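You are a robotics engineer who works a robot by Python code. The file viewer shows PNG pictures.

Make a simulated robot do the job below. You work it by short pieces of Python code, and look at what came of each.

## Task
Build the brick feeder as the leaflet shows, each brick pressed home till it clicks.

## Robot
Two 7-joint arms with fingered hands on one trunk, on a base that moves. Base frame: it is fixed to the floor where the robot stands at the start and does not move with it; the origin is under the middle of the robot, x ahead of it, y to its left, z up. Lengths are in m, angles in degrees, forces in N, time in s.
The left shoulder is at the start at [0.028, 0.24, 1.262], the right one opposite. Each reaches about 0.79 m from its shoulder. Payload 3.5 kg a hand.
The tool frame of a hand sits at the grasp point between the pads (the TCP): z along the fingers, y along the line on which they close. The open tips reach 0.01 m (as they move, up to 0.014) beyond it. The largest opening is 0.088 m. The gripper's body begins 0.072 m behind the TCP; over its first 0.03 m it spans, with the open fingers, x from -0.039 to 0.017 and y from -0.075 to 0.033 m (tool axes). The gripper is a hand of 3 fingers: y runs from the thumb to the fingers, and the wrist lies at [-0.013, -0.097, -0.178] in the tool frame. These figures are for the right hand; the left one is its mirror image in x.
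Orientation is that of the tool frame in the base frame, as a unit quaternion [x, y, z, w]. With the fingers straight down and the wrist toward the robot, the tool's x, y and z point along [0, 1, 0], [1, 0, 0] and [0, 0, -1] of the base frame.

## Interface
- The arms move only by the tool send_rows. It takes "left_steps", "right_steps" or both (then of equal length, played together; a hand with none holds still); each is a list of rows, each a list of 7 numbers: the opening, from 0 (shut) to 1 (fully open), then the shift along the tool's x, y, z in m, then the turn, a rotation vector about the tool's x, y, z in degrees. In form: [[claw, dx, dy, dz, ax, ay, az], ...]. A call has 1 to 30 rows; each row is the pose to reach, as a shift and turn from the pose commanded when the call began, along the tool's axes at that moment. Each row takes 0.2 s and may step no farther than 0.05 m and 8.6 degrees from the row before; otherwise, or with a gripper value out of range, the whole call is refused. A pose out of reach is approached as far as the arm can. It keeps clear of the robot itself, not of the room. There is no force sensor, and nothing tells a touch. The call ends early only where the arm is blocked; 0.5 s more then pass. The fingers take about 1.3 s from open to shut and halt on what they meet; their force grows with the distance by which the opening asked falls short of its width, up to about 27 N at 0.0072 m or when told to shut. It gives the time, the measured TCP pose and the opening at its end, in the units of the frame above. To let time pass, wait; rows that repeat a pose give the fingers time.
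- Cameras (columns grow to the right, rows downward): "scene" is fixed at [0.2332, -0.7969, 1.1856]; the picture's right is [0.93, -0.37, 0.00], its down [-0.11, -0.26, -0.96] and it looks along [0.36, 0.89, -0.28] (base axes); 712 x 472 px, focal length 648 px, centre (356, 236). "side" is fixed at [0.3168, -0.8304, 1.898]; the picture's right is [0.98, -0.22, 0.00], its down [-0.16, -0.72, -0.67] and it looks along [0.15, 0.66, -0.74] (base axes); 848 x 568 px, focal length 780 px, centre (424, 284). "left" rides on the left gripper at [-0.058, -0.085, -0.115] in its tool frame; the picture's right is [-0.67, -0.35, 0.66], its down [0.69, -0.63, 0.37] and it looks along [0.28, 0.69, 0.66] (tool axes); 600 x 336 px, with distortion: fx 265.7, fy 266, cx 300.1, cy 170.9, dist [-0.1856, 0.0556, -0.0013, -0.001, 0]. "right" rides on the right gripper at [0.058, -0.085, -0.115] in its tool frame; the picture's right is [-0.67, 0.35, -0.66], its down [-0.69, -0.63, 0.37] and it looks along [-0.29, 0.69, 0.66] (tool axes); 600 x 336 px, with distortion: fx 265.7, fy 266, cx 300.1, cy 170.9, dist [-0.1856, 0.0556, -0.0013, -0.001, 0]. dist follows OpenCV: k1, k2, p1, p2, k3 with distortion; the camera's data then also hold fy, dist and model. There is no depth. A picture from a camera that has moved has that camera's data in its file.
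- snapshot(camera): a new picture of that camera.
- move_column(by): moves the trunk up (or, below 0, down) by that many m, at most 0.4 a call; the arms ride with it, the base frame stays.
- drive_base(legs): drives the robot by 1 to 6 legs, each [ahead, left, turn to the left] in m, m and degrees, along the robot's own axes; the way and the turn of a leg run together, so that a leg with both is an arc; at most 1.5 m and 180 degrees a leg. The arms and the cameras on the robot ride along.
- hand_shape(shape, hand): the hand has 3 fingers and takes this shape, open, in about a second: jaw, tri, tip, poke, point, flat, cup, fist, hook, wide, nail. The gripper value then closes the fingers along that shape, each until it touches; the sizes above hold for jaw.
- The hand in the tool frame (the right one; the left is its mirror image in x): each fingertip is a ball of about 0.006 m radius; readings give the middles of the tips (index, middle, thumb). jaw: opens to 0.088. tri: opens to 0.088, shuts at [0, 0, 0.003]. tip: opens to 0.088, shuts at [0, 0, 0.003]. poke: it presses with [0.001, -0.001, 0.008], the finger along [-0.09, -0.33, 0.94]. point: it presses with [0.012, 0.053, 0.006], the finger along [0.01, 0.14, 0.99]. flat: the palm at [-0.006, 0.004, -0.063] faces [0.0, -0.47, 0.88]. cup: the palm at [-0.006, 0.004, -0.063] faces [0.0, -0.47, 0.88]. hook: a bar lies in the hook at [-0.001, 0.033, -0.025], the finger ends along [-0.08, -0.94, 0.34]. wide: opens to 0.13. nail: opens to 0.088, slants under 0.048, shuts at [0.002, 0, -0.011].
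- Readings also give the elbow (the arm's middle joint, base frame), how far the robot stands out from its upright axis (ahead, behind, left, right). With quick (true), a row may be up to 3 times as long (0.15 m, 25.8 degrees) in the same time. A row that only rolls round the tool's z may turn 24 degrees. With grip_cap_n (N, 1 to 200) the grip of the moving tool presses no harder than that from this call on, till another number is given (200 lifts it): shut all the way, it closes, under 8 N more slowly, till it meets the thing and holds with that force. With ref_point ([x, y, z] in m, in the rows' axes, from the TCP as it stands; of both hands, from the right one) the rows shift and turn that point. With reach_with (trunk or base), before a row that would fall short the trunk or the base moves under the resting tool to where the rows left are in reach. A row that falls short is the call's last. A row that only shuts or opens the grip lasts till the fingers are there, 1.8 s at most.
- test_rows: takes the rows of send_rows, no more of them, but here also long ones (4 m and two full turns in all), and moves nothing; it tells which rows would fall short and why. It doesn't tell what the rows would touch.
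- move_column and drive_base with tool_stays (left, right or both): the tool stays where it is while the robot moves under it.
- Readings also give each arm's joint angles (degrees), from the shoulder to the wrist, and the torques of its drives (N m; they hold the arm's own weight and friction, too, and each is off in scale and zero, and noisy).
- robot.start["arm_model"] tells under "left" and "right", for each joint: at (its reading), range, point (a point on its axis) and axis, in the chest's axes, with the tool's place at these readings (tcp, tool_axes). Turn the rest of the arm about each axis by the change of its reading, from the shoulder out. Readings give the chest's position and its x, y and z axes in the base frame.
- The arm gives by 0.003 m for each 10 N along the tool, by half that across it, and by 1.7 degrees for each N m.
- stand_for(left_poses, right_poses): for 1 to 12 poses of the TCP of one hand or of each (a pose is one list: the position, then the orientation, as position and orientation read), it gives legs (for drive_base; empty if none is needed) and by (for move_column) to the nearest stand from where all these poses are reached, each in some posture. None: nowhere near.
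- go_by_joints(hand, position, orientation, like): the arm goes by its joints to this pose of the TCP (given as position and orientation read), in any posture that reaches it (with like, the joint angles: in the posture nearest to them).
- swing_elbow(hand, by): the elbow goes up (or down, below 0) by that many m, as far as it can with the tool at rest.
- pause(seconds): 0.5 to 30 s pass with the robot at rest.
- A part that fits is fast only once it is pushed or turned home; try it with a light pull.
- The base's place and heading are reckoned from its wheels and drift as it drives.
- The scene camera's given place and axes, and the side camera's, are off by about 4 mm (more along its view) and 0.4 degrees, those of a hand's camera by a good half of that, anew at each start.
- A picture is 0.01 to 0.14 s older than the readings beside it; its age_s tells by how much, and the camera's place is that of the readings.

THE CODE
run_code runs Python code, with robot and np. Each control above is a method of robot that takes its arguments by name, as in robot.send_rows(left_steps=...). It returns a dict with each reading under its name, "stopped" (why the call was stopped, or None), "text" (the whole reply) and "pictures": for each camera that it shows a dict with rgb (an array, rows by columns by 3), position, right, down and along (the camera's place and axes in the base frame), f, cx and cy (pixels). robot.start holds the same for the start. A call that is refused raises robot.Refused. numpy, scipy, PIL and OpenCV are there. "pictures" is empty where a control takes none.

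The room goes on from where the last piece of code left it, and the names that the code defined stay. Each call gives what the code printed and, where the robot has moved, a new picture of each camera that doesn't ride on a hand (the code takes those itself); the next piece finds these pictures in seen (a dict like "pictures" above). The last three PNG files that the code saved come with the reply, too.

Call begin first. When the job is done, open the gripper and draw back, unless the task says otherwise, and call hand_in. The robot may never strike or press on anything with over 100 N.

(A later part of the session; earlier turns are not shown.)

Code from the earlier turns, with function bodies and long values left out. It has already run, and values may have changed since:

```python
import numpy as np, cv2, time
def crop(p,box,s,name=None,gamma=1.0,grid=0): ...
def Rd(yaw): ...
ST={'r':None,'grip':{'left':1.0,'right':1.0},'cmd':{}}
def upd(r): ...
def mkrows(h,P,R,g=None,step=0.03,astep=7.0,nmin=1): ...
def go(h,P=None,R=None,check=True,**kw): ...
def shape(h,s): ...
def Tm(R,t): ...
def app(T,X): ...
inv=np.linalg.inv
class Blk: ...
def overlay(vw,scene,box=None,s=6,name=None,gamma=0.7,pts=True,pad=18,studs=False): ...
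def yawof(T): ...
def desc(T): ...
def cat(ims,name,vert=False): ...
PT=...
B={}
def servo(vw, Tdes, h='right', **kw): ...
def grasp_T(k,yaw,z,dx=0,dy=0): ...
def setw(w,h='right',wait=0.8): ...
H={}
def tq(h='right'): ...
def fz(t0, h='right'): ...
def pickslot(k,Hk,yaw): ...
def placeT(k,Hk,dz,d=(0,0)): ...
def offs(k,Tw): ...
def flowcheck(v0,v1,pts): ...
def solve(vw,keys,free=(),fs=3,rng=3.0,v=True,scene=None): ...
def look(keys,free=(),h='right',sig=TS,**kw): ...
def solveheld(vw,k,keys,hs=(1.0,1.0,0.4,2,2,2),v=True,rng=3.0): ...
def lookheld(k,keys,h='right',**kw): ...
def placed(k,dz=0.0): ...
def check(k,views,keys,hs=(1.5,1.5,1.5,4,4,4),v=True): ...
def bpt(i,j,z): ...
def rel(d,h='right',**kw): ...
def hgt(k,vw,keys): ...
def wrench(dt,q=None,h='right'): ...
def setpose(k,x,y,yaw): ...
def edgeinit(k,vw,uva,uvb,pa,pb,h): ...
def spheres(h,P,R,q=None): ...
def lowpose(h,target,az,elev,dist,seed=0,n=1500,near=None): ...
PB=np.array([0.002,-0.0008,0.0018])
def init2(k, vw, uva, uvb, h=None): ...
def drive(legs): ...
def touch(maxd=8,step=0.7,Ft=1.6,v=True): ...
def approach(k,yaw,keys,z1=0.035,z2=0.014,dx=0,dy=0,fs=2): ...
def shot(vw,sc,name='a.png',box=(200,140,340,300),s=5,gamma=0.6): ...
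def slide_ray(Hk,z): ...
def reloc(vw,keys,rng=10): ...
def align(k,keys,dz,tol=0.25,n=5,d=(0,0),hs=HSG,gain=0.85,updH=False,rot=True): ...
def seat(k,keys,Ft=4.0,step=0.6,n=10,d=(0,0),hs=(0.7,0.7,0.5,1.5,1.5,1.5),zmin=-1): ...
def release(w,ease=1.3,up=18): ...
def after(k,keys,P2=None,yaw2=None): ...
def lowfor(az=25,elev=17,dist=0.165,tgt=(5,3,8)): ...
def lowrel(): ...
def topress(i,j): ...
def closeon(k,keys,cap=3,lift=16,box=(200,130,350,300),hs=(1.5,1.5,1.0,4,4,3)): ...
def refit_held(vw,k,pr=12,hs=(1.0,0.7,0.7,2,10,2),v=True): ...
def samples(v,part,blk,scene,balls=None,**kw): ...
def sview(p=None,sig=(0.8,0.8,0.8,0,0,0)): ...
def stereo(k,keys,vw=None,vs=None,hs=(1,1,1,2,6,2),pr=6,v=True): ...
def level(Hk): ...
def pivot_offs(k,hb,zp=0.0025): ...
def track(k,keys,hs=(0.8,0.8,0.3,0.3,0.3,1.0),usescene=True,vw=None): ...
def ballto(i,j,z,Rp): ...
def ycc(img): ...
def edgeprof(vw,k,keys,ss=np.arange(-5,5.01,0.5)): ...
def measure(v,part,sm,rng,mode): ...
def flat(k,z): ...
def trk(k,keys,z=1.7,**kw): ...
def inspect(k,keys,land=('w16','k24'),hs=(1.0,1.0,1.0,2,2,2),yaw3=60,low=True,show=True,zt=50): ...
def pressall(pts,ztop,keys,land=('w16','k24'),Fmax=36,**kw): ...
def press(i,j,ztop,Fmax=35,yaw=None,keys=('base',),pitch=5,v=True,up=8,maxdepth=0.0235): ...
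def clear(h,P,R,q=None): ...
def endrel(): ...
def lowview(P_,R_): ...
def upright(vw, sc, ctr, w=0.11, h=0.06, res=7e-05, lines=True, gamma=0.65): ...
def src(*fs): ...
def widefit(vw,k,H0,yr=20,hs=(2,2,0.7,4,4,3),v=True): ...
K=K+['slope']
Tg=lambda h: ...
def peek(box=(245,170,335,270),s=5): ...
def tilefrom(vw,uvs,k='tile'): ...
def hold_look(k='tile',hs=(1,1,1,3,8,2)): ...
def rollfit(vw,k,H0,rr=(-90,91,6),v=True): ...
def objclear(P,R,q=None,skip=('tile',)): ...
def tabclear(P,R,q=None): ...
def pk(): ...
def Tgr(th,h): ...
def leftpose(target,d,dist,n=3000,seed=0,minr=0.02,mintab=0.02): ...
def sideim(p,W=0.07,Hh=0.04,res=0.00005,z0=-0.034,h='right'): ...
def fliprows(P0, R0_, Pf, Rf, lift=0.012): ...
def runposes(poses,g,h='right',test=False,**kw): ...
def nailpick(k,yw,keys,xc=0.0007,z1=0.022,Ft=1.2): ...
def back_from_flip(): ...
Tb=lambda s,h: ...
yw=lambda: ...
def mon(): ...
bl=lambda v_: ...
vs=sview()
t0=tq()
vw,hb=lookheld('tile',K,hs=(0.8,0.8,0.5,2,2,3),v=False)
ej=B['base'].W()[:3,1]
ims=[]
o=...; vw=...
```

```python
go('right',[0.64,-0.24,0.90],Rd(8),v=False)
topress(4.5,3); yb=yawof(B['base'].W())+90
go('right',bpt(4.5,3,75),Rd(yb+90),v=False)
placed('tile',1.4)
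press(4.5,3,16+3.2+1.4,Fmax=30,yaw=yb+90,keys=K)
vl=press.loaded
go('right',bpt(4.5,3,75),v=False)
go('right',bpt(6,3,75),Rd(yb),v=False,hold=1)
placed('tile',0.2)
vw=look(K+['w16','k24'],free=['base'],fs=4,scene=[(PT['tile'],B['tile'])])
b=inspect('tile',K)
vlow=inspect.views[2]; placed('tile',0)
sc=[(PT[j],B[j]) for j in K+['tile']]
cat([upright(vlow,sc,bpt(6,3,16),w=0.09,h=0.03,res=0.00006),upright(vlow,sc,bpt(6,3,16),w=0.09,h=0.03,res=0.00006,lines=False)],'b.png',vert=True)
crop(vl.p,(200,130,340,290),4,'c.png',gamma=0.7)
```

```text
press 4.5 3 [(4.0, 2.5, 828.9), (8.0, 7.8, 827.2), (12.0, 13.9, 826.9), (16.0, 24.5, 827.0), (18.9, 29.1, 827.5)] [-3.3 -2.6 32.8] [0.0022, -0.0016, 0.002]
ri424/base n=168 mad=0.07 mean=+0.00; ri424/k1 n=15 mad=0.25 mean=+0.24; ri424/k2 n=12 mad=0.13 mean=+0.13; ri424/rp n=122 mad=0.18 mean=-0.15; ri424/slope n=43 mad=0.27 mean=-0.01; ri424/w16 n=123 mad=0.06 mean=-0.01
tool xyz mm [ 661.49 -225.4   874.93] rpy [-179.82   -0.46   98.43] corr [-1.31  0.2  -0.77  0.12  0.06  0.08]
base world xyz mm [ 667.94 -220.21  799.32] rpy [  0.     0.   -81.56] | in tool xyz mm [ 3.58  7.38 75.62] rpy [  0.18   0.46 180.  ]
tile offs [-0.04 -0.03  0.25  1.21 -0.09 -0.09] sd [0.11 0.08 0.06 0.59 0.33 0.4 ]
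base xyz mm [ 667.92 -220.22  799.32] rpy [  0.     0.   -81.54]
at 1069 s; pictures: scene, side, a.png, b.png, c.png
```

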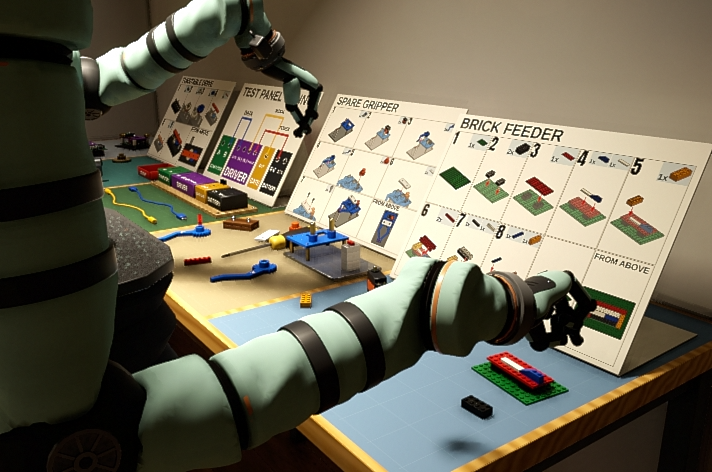

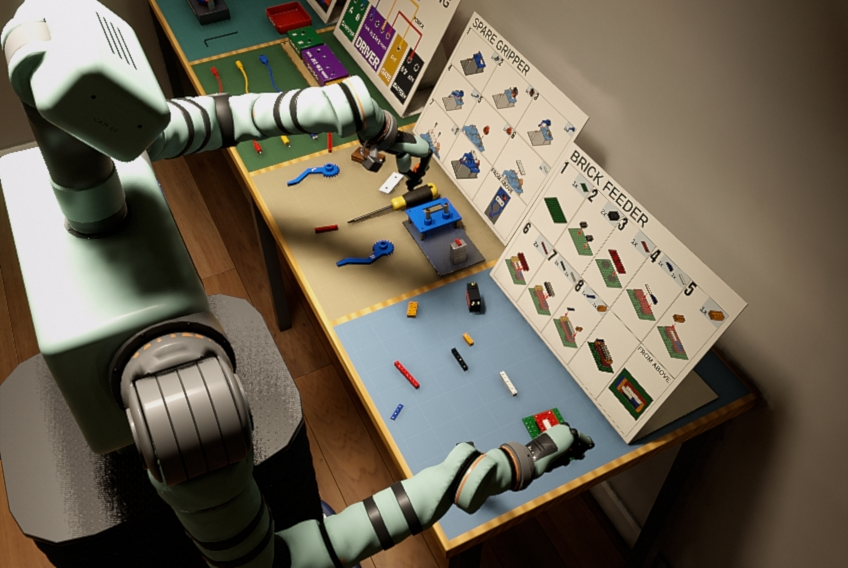

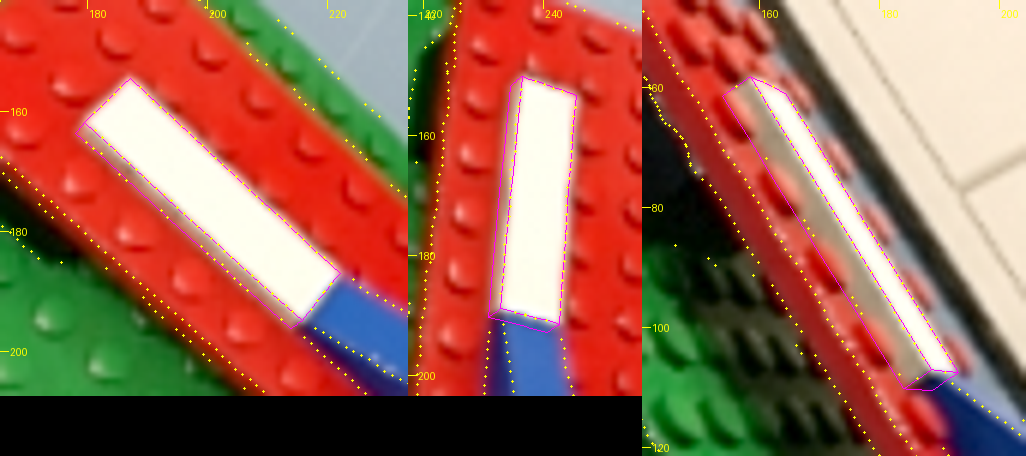

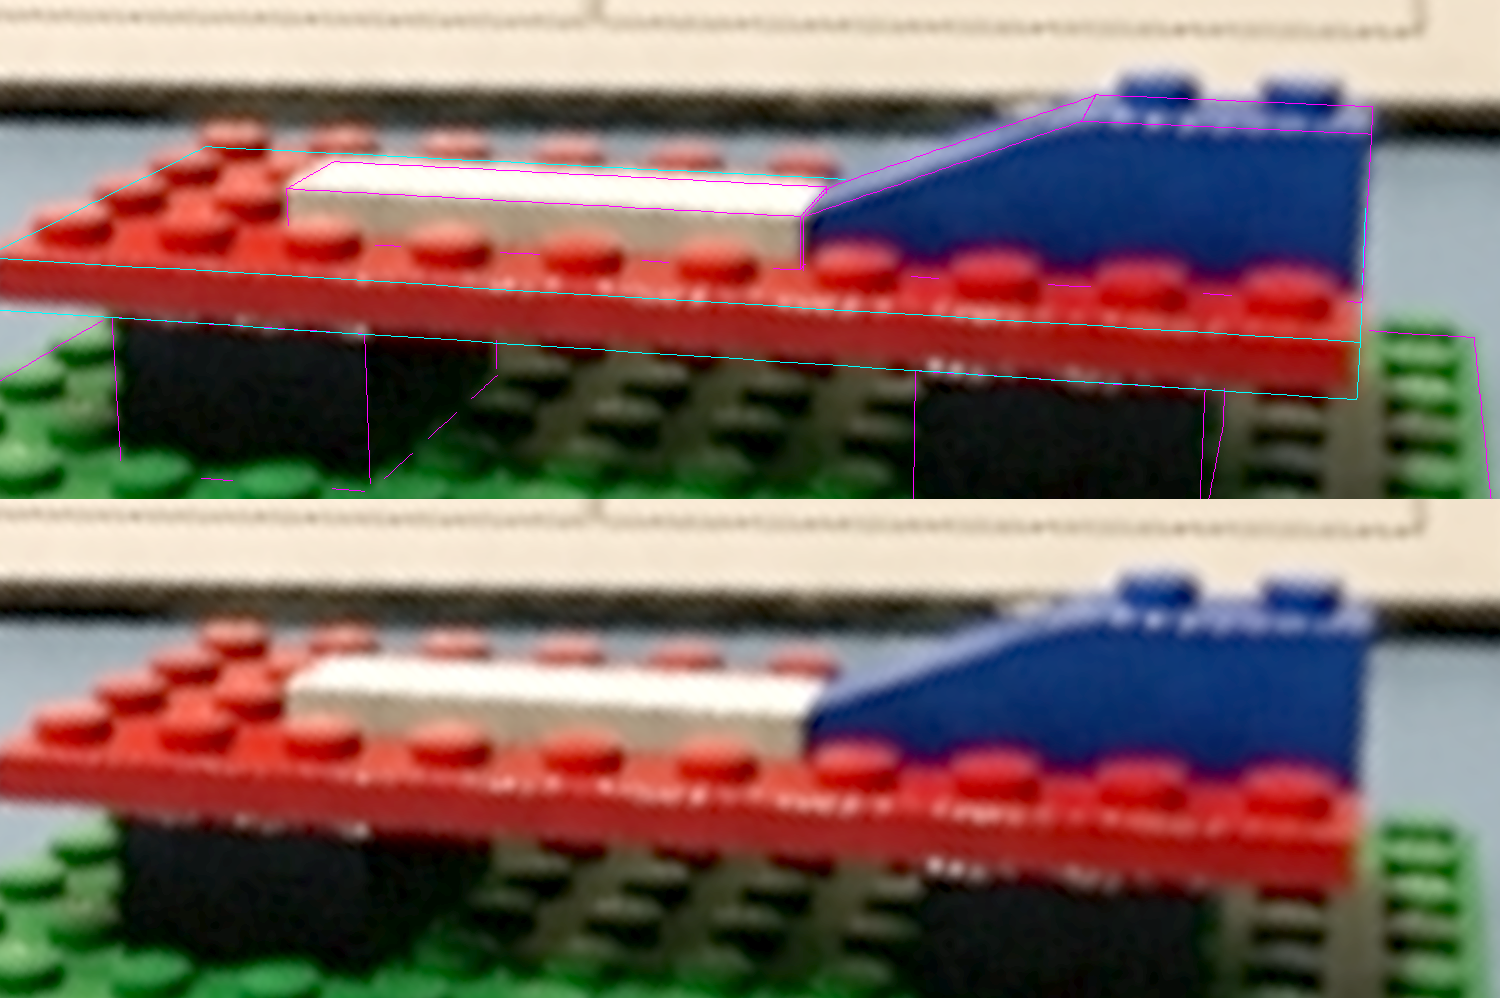

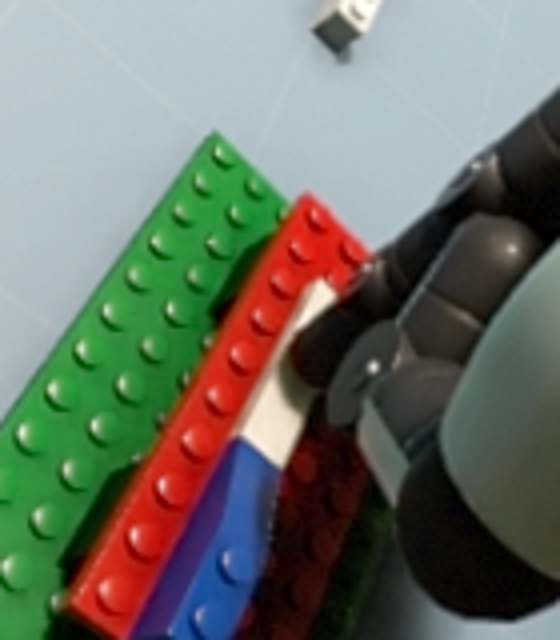

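```python
K=K+['tile']
go('right',[0.62,-0.22,0.90],Rd(15),v=False)
shape('right','tri'); upd(robot.pause(seconds=0.5))
go('right',[0.53,-0.02,0.89],Rd(30),v=False)
y0=yawof(B['o24'].W())
for yy in (y0+90,y0+180):
    for z in (0.055,0.01):
        T=grasp_T('o24',yy,z); print(round(yy),z,robot.test_rows(right_steps=mkrows('right',T[:3,3],T[:3,:3]))['text'].split('\n')[0])
```

```text
-19 0.055 every row is in reach
-19 0.01 right hand would fall short: row 8 (row 8: the arm would meet the robot's body; short by 0.014 m and 5.0 degrees; the last pose is in reach with the trunk moved by -0.1 m; with reach_with the robot looks for a place from which the rows are in reach)
71 0.055 every row is in reach
71 0.01 every row is in reach
at 1074 s; pictures: scene, side
```

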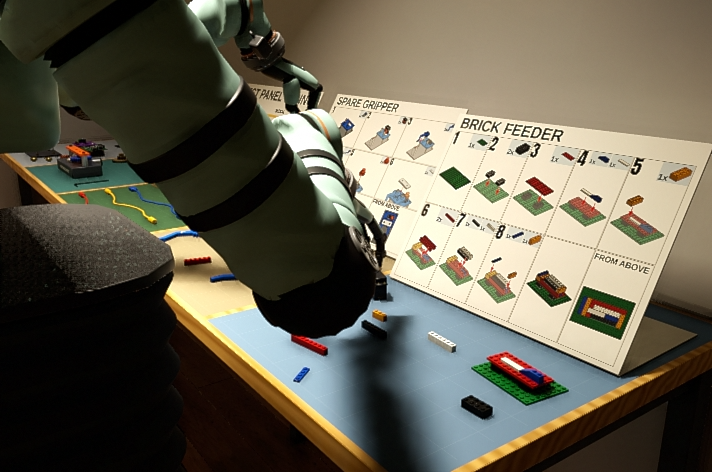

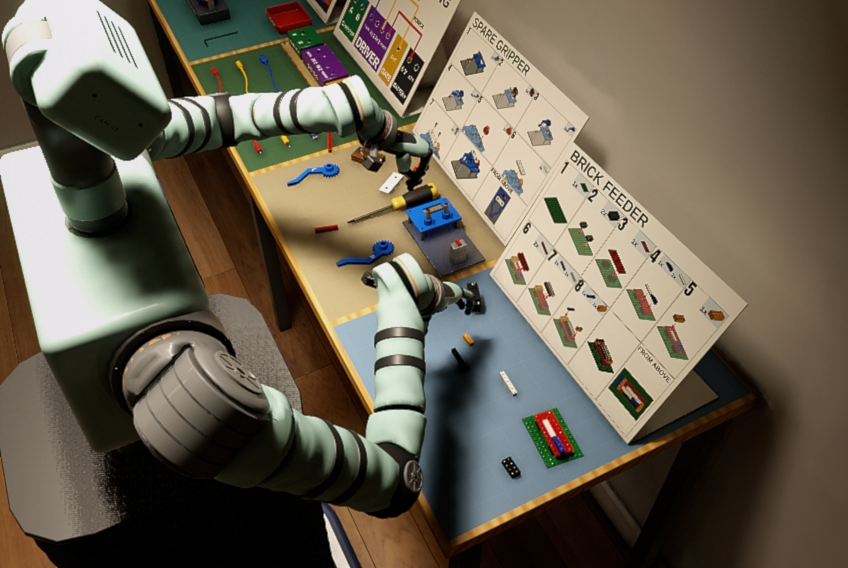

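```python
shape('right','tip'); upd(robot.pause(seconds=0.5)); setw(0.044)
yw=lambda:yawof(B['o24'].W())+180
KS=['o24','r1','o13','k16','bp']
vw=approach('o24',yw,KS,z1=0.035,z2=0.016)
vw=look(KS,free=['o24'],fs=0.7); print(ST['r']['right_fingertips'])
shot(vw,[(PT['o24'],B['o24'])],'a.png',box=(200,130,350,300))
```

```text
grip right 0.0434 [[0.0003, 0.0268, 0.0031], [-0.0078, -0.0023, -0.0398], [0.0001, -0.0282, 0.004]] None
0.0437 [[0.0, 0.0278, 0.0026], [-0.0074, -0.0029, -0.0398], [0.0001, -0.0282, 0.004]]
ri428/o24 n=98 mad=0.11 mean=-0.03
tool xyz mm [498.78  83.18 834.46] rpy [-179.84   -0.13  160.66] corr [-0.02 -0.12 -0.14 -0.01  0.04 -0.  ]
o24 world xyz mm [498.19  86.91 799.32] rpy [   0.      0.   -108.89] | in tool xyz mm [ 1.72  3.42 35.14] rpy [  0.13  -0.15 -90.45]
ri429/o24 n=96 mad=0.14 mean=+0.12
tool xyz mm [498.65  88.72 815.36] rpy [179.77  -0.08 161.  ] corr [-0.05 -0.28  1.06  0.02  0.04  0.  ]
o24 world xyz mm [498.28  87.49 799.32] rpy [   0.      0.   -109.07] | in tool xyz mm [-0.07 -1.34 16.03] rpy [  0.08   0.23 -89.93]
ri430/o24 n=98 mad=0.12 mean=+0.05
tool xyz mm [497.65  87.77 816.  ] rpy [179.77  -0.07 161.  ] corr [-0.25 -0.23  0.5   0.01  0.03 -0.  ]
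o24 world xyz mm [498.53  87.72 799.32] rpy [   0.      0.   -108.99] | in tool xyz mm [-0.87  0.18 16.68] rpy [  0.07   0.23 -90.01]
[[0.0, 0.0278, 0.0026], [-0.0074, -0.0029, -0.0398], [0.0001, -0.0282, 0.004]]
at 1084 s; pictures: scene, side, a.png
```

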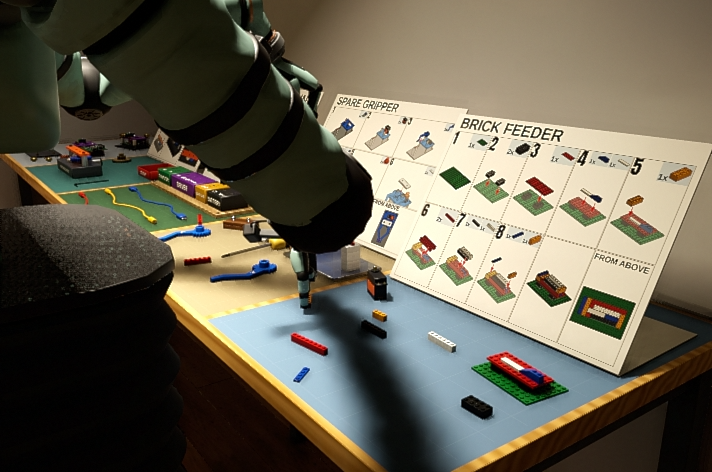

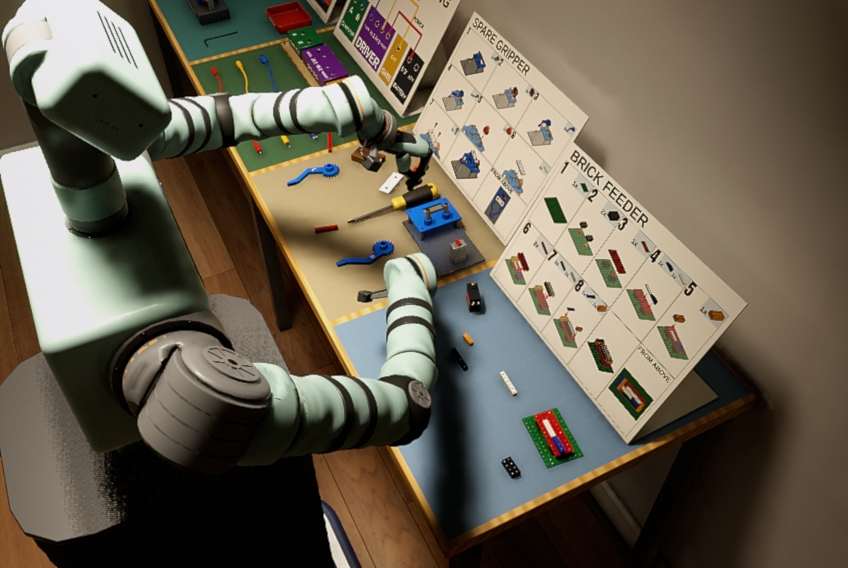

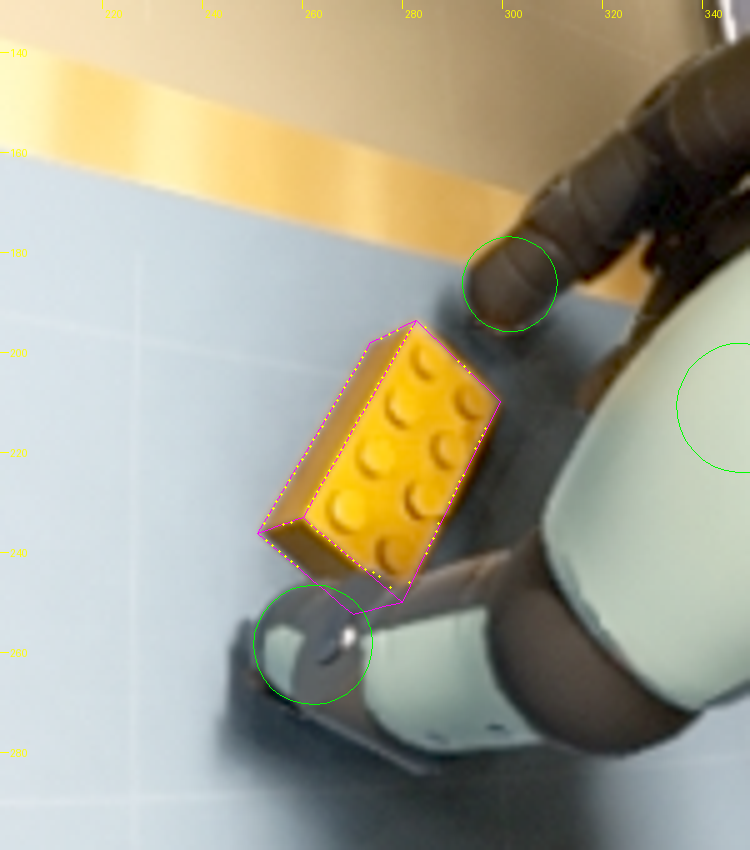

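```python
rel(ST['cmd']['right'][1]@np.array([-0.8,0.3,0])+[0,0,-4.0],step=0.002,hold=1)
touch(maxd=6,step=0.7,Ft=1.5)
v1,v2,hb=closeon('o24',KS,cap=3,lift=12)
```

```text
touch [(810.9, 0.5), (809.4, 0.8), (809.9, 1.5)]
grip right 0.0329 [[0.0003, 0.0209, 0.0034], [-0.0074, -0.0029, -0.0398], [0.0004, -0.0249, 0.0028]] None
0.0262 [[0.0002, 0.0184, 0.0027], [-0.0071, -0.003, -0.0426], [0.0007, -0.0229, 0.0026]]
ri431/o24 n=78 mad=0.10 mean=+0.03
tool xyz mm [498.14  87.07 810.97] rpy [179.89  -0.05 161.  ] corr [ 0.04  0.27  0.67  0.01  0.03 -0.  ]
o24 world xyz mm [498.18  85.55 799.32] rpy [   0.      0.   -108.23] | in tool xyz mm [-0.54 -1.45 11.64] rpy [  0.05   0.12 -90.78]
ri432/o24 n=77 mad=0.05 mean=+0.02
tool xyz mm [498.5  88.  820.6] rpy [179.75   0.08 161.  ] corr [ 0.  0. -0. -0. -0. -0.] 
held xyz mm [-0.77 -1.17 12.  ] rpy [  0.53   0.67 -90.9 ] d [-0.24  0.27  0.36  0.55 -0.49 -0.13] sd [0.28 0.58 0.63 1.53 0.65 0.61]
0.0251 [[0.0001, 0.0188, 0.0038], [-0.0066, -0.0032, -0.0435], [0.0007, -0.0229, 0.0026]]
at 1090 s; pictures: scene, side, a.png
```

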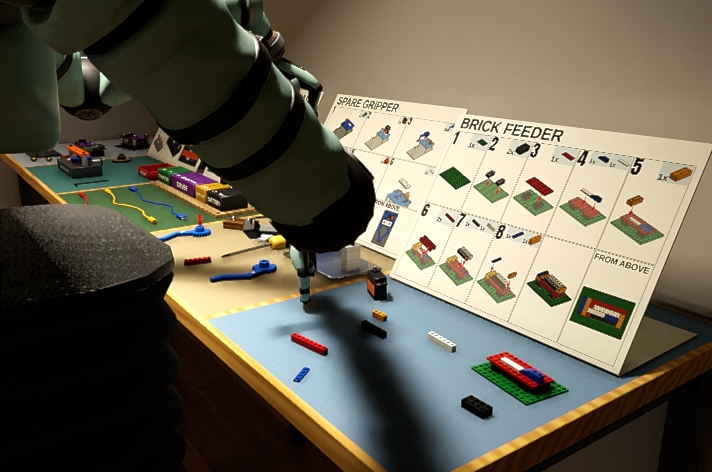

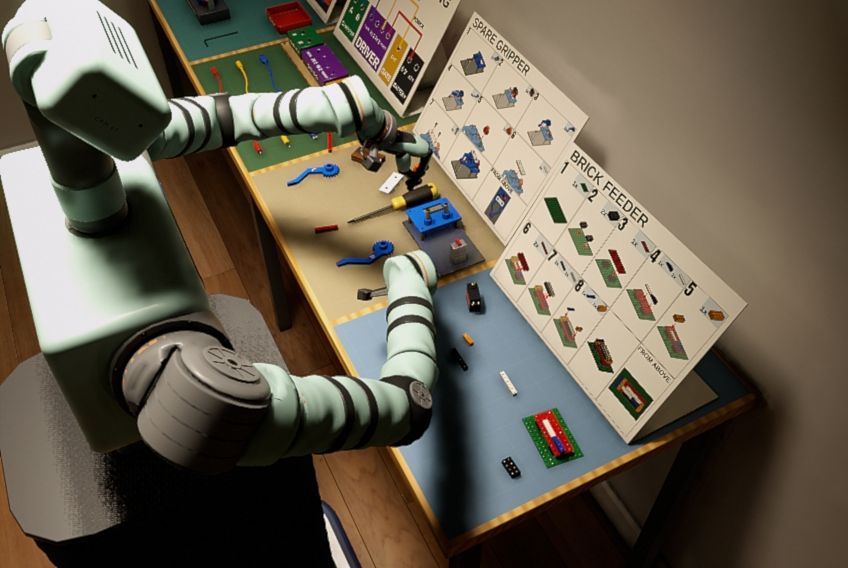

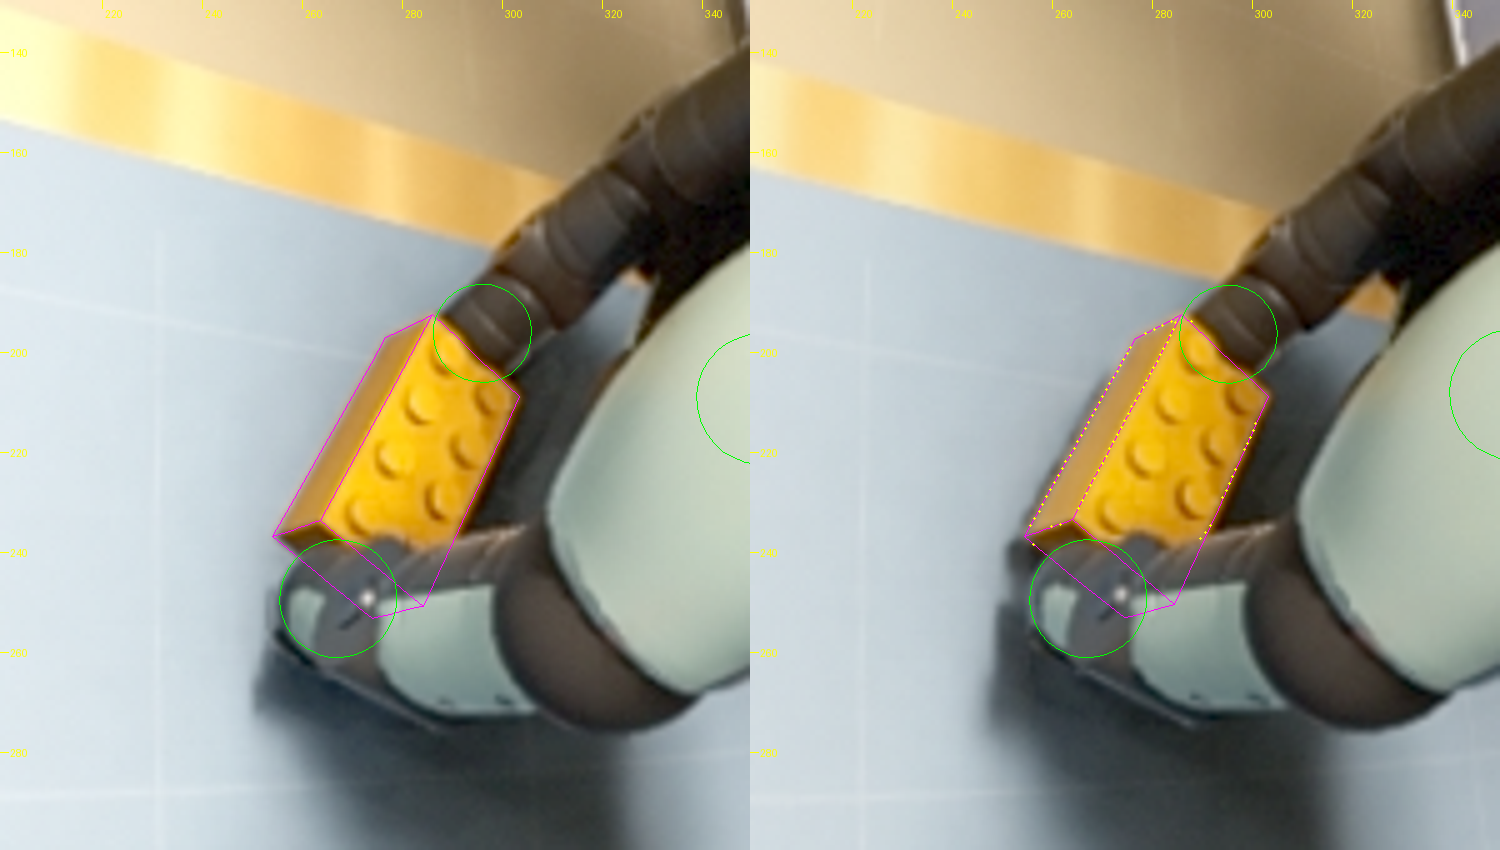

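```python
H['o24']=slide_ray(hb.T(),0.0113)
zc=0.7993+0.0113+0.022
go('right',[0.51,0.03,zc],Rd(60),step=0.012,v=False)
go('right',[0.53,-0.09,zc],Rd(30),step=0.02,v=False)
v2,hb=lookheld('o24',['r1','k16','w16','o13'],hs=(1,1,0.7,2,3,2)); print(ST['r']['right_fingertips'][::2],ST['r']['right_elbow'])
Hl=level(H['o24']); print(pickslot('o24',Hl,8))
T=placeT('o24',Hl,10,d=(-2,0)); print(desc(T))
go('right',[0.59,-0.175,T[2,3]],T[:3,:3],step=0.02,v=False)
go('right',T[:3,3]+[0.001,0,0],T[:3,:3],step=0.012,hold=1,v=False); print(ST['r']['right_elbow'])
vw,vs,hb=stereo('o24',K,pr=0,hs=(1,1,1,2,3,2)); print(offs('o24',hb.W()))
cat([overlay(vw,[(PT['o24'],hb),(PT['rp'],B['rp'])],box=(225,160,335,270),s=7),overlay(vs,[(PT['o24'],hb)],s=12)],'a.png')
```

```text
ri433/r1 n=264 mad=0.12 mean=+0.09; ri433/k16 n=104 mad=0.15 mean=+0.14; ri433/o13 n=47 mad=0.14 mean=+0.09; ri433/o24 n=77 mad=0.06 mean=+0.03
tool xyz mm [528.68 -93.15 832.03] rpy [-179.6    -0.35  119.77] corr [-1.62 -0.65  0.83 -0.02  0.32 -0.13] 
held xyz mm [-0.37 -1.2  11.57] rpy [  1.17   0.75 -90.11] d [ 0.08  0.44  0.27  0.07 -0.64  0.79] sd [0.23 0.44 0.51 1.25 0.65 0.52]
[[0.0001, 0.0188, 0.0038], [0.0001, -0.0214, 0.0034]] [0.3576, -0.4241, 0.9988]
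180
xyz mm [ 664.49 -185.92  836.62] rpy [180.     0.    97.56]
[0.3908, -0.4397, 1.0276]
ri434/base n=113 mad=0.06 mean=-0.03; ri434/k1 n=5 mad=0.07 mean=+0.04; ri434/rp n=38 mad=0.42 mean=+0.37; sc435/base n=75 mad=0.07 mean=+0.00; sc435/k1 n=3 mad=0.13 mean=-0.05; sc435/rp n=18 mad=0.13 mean=+0.09; sc435/slope n=8 mad=0.15 mean=+0.02; sc435/tile n=1 mad=0.04 mean=-0.04; ri434/o24 n=70 mad=0.07 mean=+0.00; sc435/o24 n=26 mad=0.26 mean=+0.26
held xyz mm [-0.16 -1.4  11.12] rpy [  0.88   0.88 -90.36] [0.18 0.34 0.39 0.95 0.75 0.4 ]
[-0.0795 -0.0279 11.2297 -1.0277 -0.9279 -0.7917]
at 1098 s; pictures: scene, side, a.png
```

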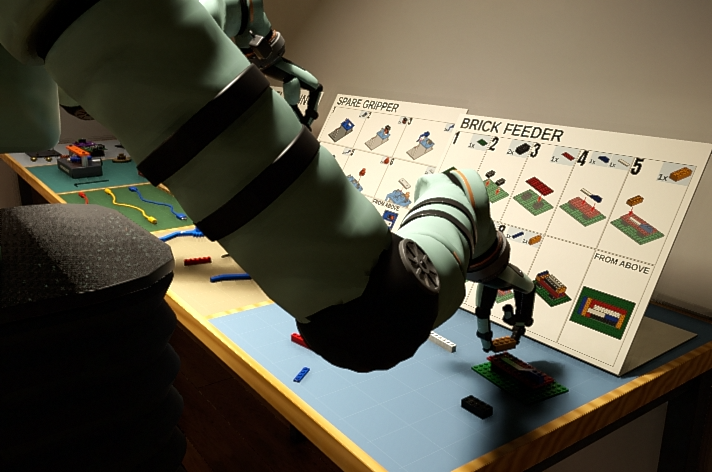

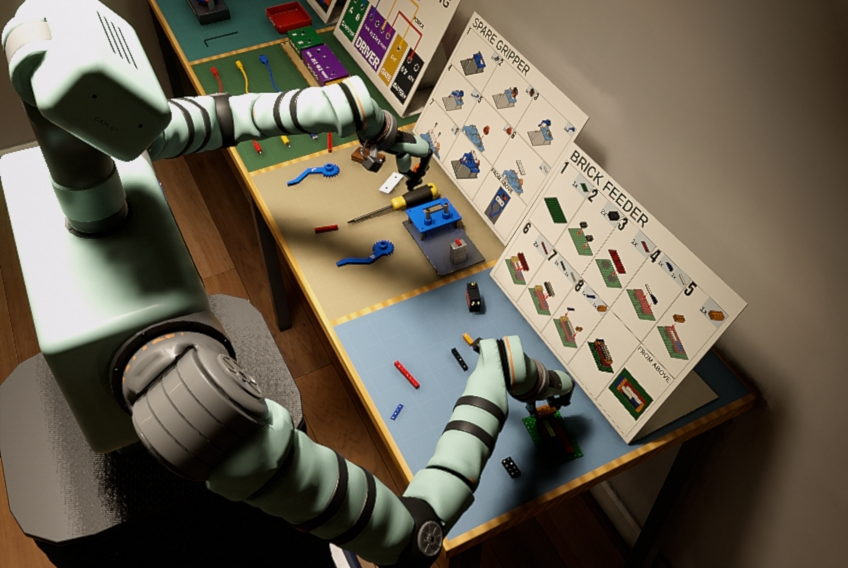

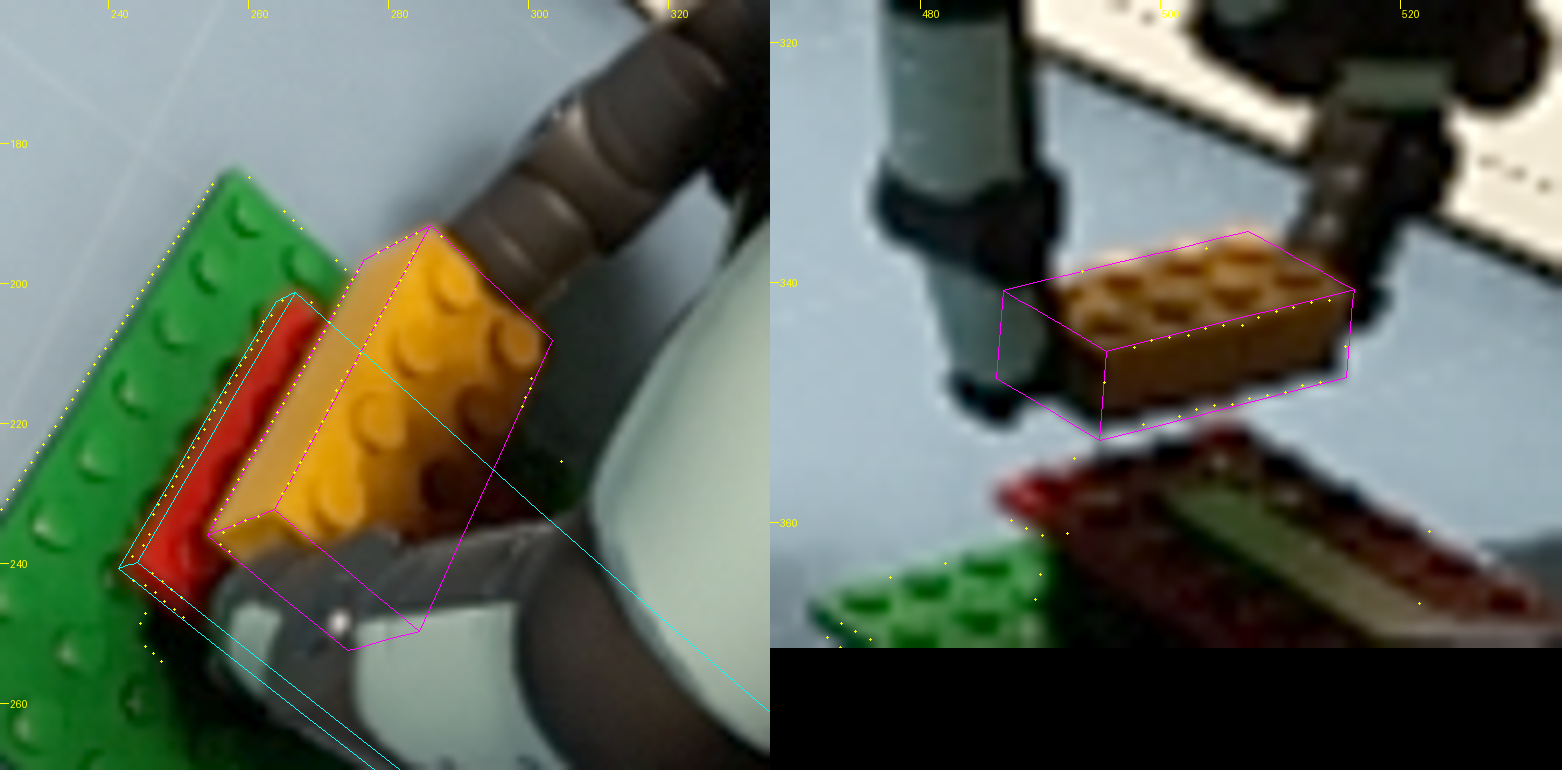

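```python
H['o24']=hb.T()
vw,hb=align('o24',K,4.3,d=(-0.6,0))
vw,hb=seat('o24',K,Ft=4,d=(-0.2,0),n=12)
vs=sview()
cat([overlay(vw,[(PT['o24'],hb),(PT['rp'],B['rp'])],box=(225,160,335,270),s=7),overlay(vs,[(PT['o24'],hb)],s=12)],'a.png')
```

```text
align [-0.06  0.02 11.18 -1.09 -0.97 -0.81] hand [-0.01  0.02  0.01  0.06 -0.05  0.01]
 align [-0.61  0.1   4.05 -1.2  -1.13  0.14] hand [-0.09  0.04  0.02  0.1  -0.33  0.11]
 seat [-0.53  0.13  4.12 -1.18 -1.07  0.12] F 0.3 hand [-0.11  0.09  0.09  0.08 -0.26  0.11] 0.0255
 seat [ 0.04 -0.03  2.74 -1.19 -0.91  0.11] F 0.1 hand [-0.08  0.07  0.09  0.11 -0.12  0.13] 0.0255
 seat [ 0.13  0.1   2.77 -1.13 -0.91  0.12] F 0.2 hand [-0.07  0.04  0.09  0.05 -0.12  0.11] 0.0255
 seat [-0.81  0.24  1.94 -1.04 -0.43  0.11] F 0.3 hand [ 0.04  0.    0.1  -0.03  0.36  0.13] 0.0255
 seat [ 0.06 -0.39  0.94 -0.58 -1.29  0.21] F 1.8 hand [-0.14  0.29 -0.06 -0.42 -0.54  0.02] 0.0255
 seat [ 0.25 -0.17  0.46 -0.46 -1.3   0.05] F 1.3 hand [-0.32  0.18 -0.03 -0.53 -0.54  0.27] 0.0257
 seat [ 0.19 -0.16  0.52 -0.47 -1.1   0.1 ] F 1.4 hand [-0.3   0.19 -0.06 -0.53 -0.34  0.23] 0.0257
 seat [ 0.36 -0.08  0.22 -0.59 -1.35 -0.11] F 2.3 hand [-0.6   0.1  -0.13 -0.41 -0.6   0.43] 0.0258
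 seat [ 0.39  0.04  0.02 -0.6  -1.2  -0.12] F 3.6 hand [-0.62  0.37 -0.26 -0.39 -0.45  0.44] 0.0255
 seat [ 0.39  0.05  0.03 -0.62 -1.28 -0.14] F 3.6 hand [-0.61  0.38 -0.24 -0.37 -0.53  0.46] 0.0255
 seat [ 0.44  0.47 -0.08  0.06 -1.23  0.16] F 4.6 hand [-0.79  1.03 -0.72 -1.08 -0.46  0.15] 0.0256
at 1107 s; pictures: scene, side, a.png
```

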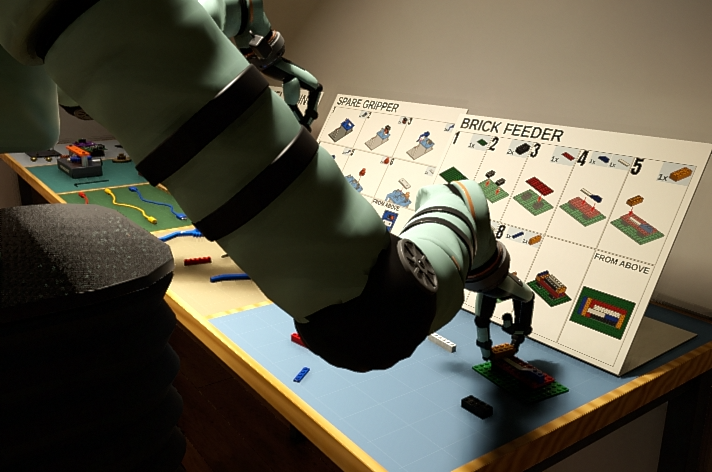

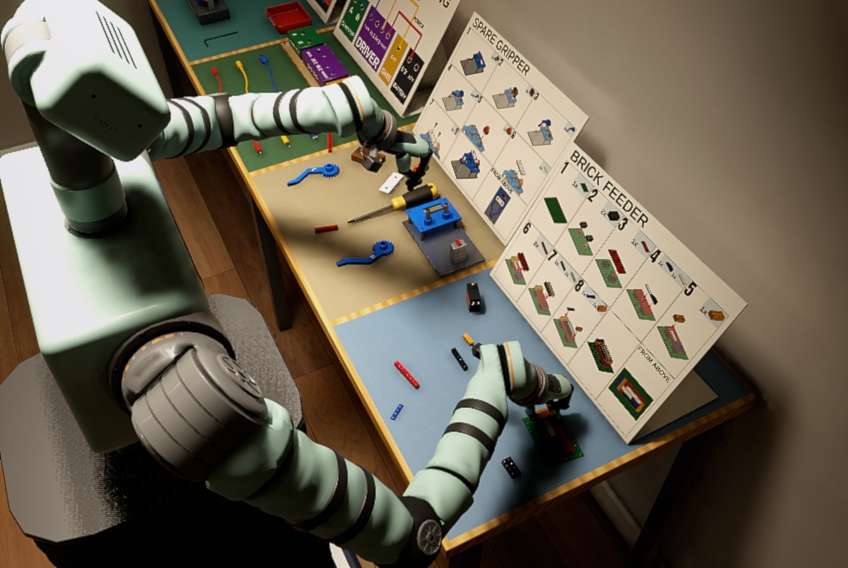

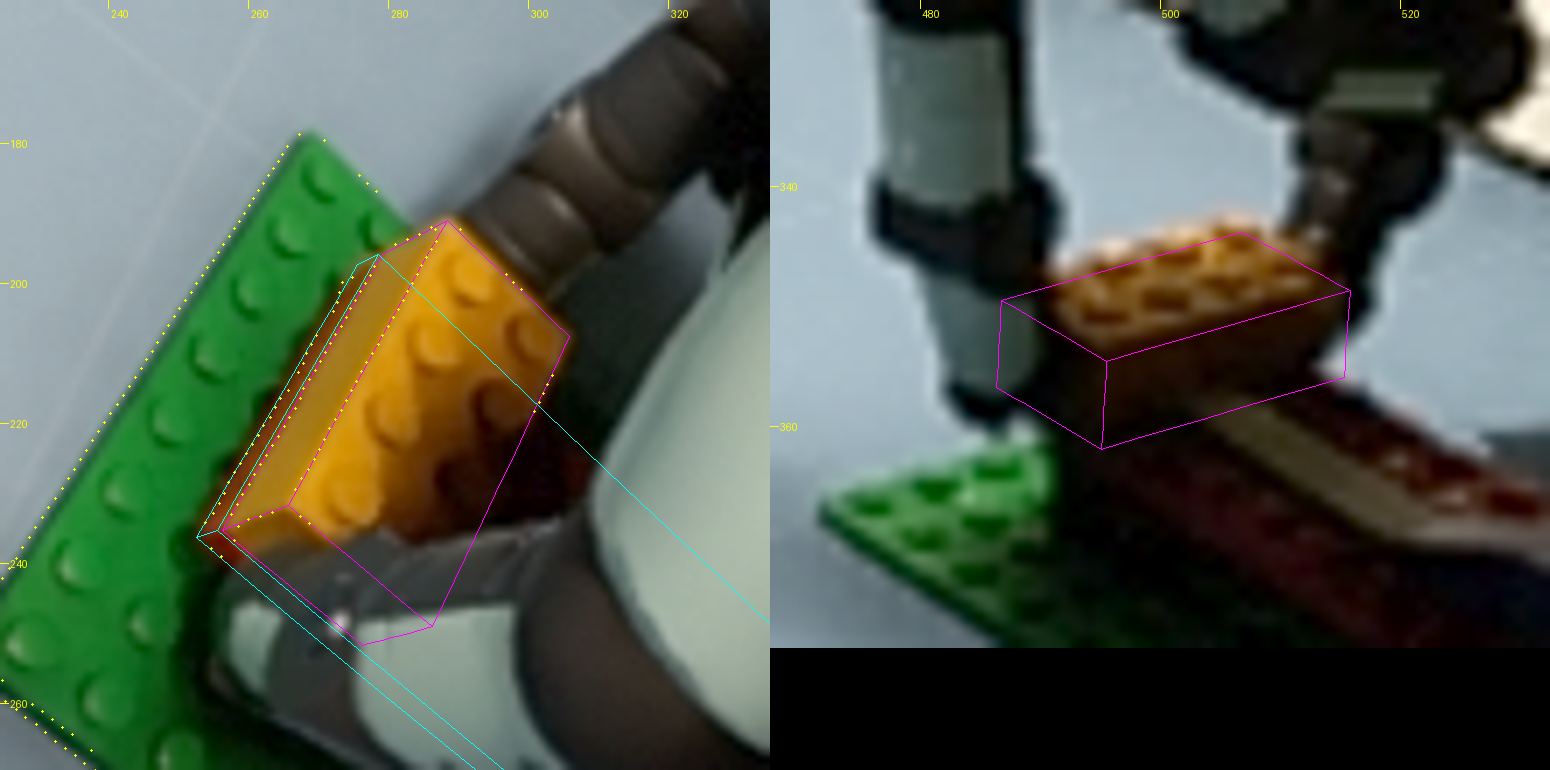

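```python
release(0.042,ease=2.2,up=20)
placed('o24',1.4)
b=inspect('o24',K)
```

```text
grip right 0.0416 [[-0.0003, 0.0266, 0.0034], [-0.0071, -0.0038, -0.0405], [-0.0005, -0.0281, 0.0034]] None
0.0417 [[-0.0003, 0.0266, 0.0034], [-0.0071, -0.0038, -0.0405], [-0.0005, -0.0281, 0.0034]]
o24 offs [-0.55 -1.1   1.87 -0.3   0.96  0.22] sd [0.1  0.1  0.12 0.4  0.56 0.29]
base xyz mm [ 668.3  -219.84  799.32] rpy [  0.     0.   -81.69]
at 1122 s; pictures: scene, side, a.png
```

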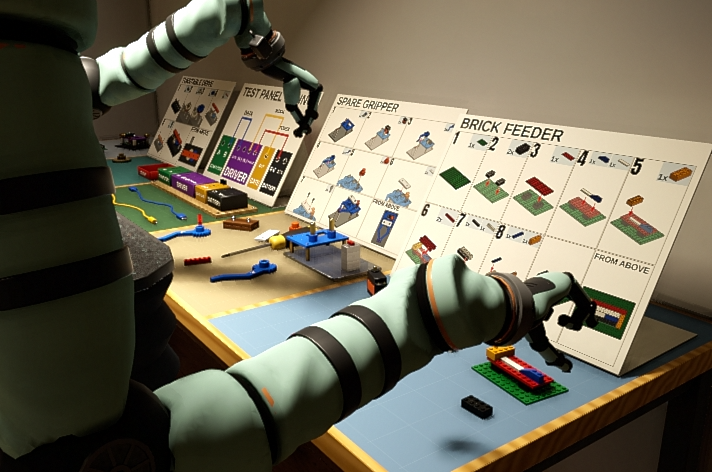

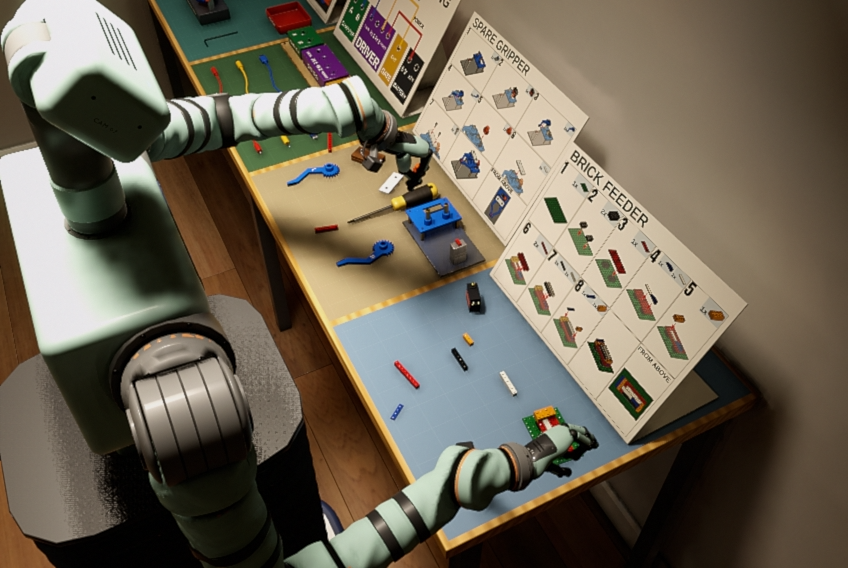

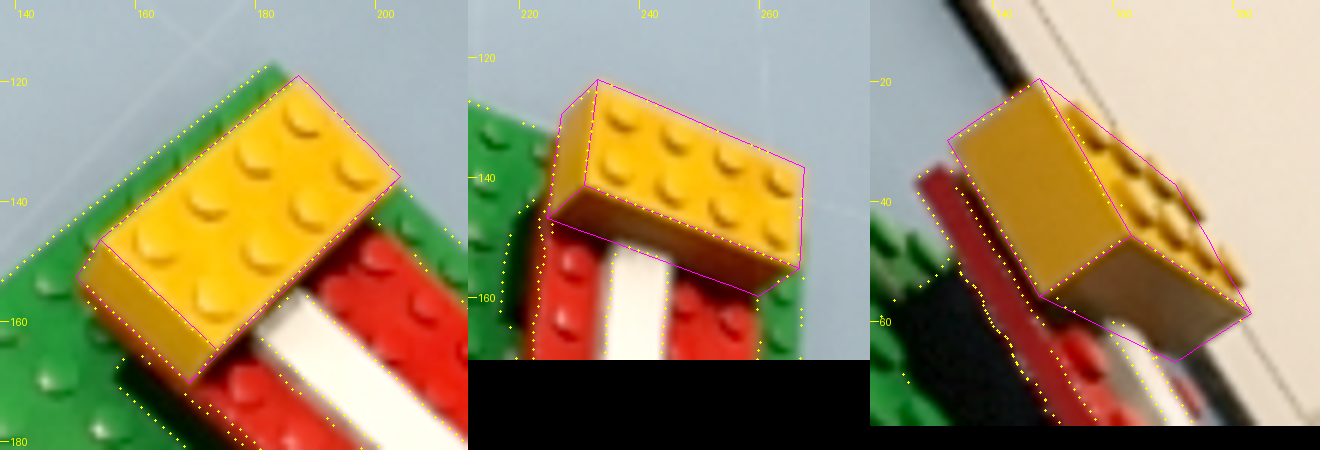

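```python
B['o24']=Blk(b.T(),parent=B['base'])
go('right',[0.64,-0.24,0.90],Rd(8),v=False)
topress(1.5,1); yb=yawof(B['base'].W())+90
Rp=Rd(yb+90)
def bmm(x,y,z): return app(B['base'].W(),np.array([x,y,z])*1e-3)
def ballT(x,y,z,Rp): return Tm(Rp,bmm(x,y,z)-Rp@PB)
go('right',ballT(-33.5,-28,60,Rp)[:3,3],Rp,v=False)
go('right',ballT(-33.5,-28,35,Rp)[:3,3],Rp,hold=1,v=False)
vw=look(K,v=False,scene=[(PT['o24'],B['o24'])]); servo(vw,ballT(-33.8,-26,24,Rp),step=0.004,hold=2,v=False)
def ballpos(vw): return app(inv(B['base'].W())@vw.tool.W(),PB)*1000
vw,_,o=trk('o24',K,z=1.75,usescene=False); print(np.round(o,2),np.round(ballpos(vw),2))
servo(vw,ballT(-33.3,-24.0,24,Rp),step=0.001,hold=2,v=False)
vw,_,o=trk('o24',K,z=1.75,usescene=False); print(np.round(o,2),np.round(ballpos(vw),2))
shot(vw,[(PT['o24'],B['o24']),(PT['rp'],B['rp'])],'a.png',box=(240,160,360,300),s=6)
```

```text
[-0.46 -1.01  1.75 -0.    0.    0.29] [-34.16 -25.14  23.55]
[-0.46 -1.01  1.75  0.    0.    0.29] [-32.74 -24.44  24.26]
at 1133 s; pictures: scene, side, a.png
```

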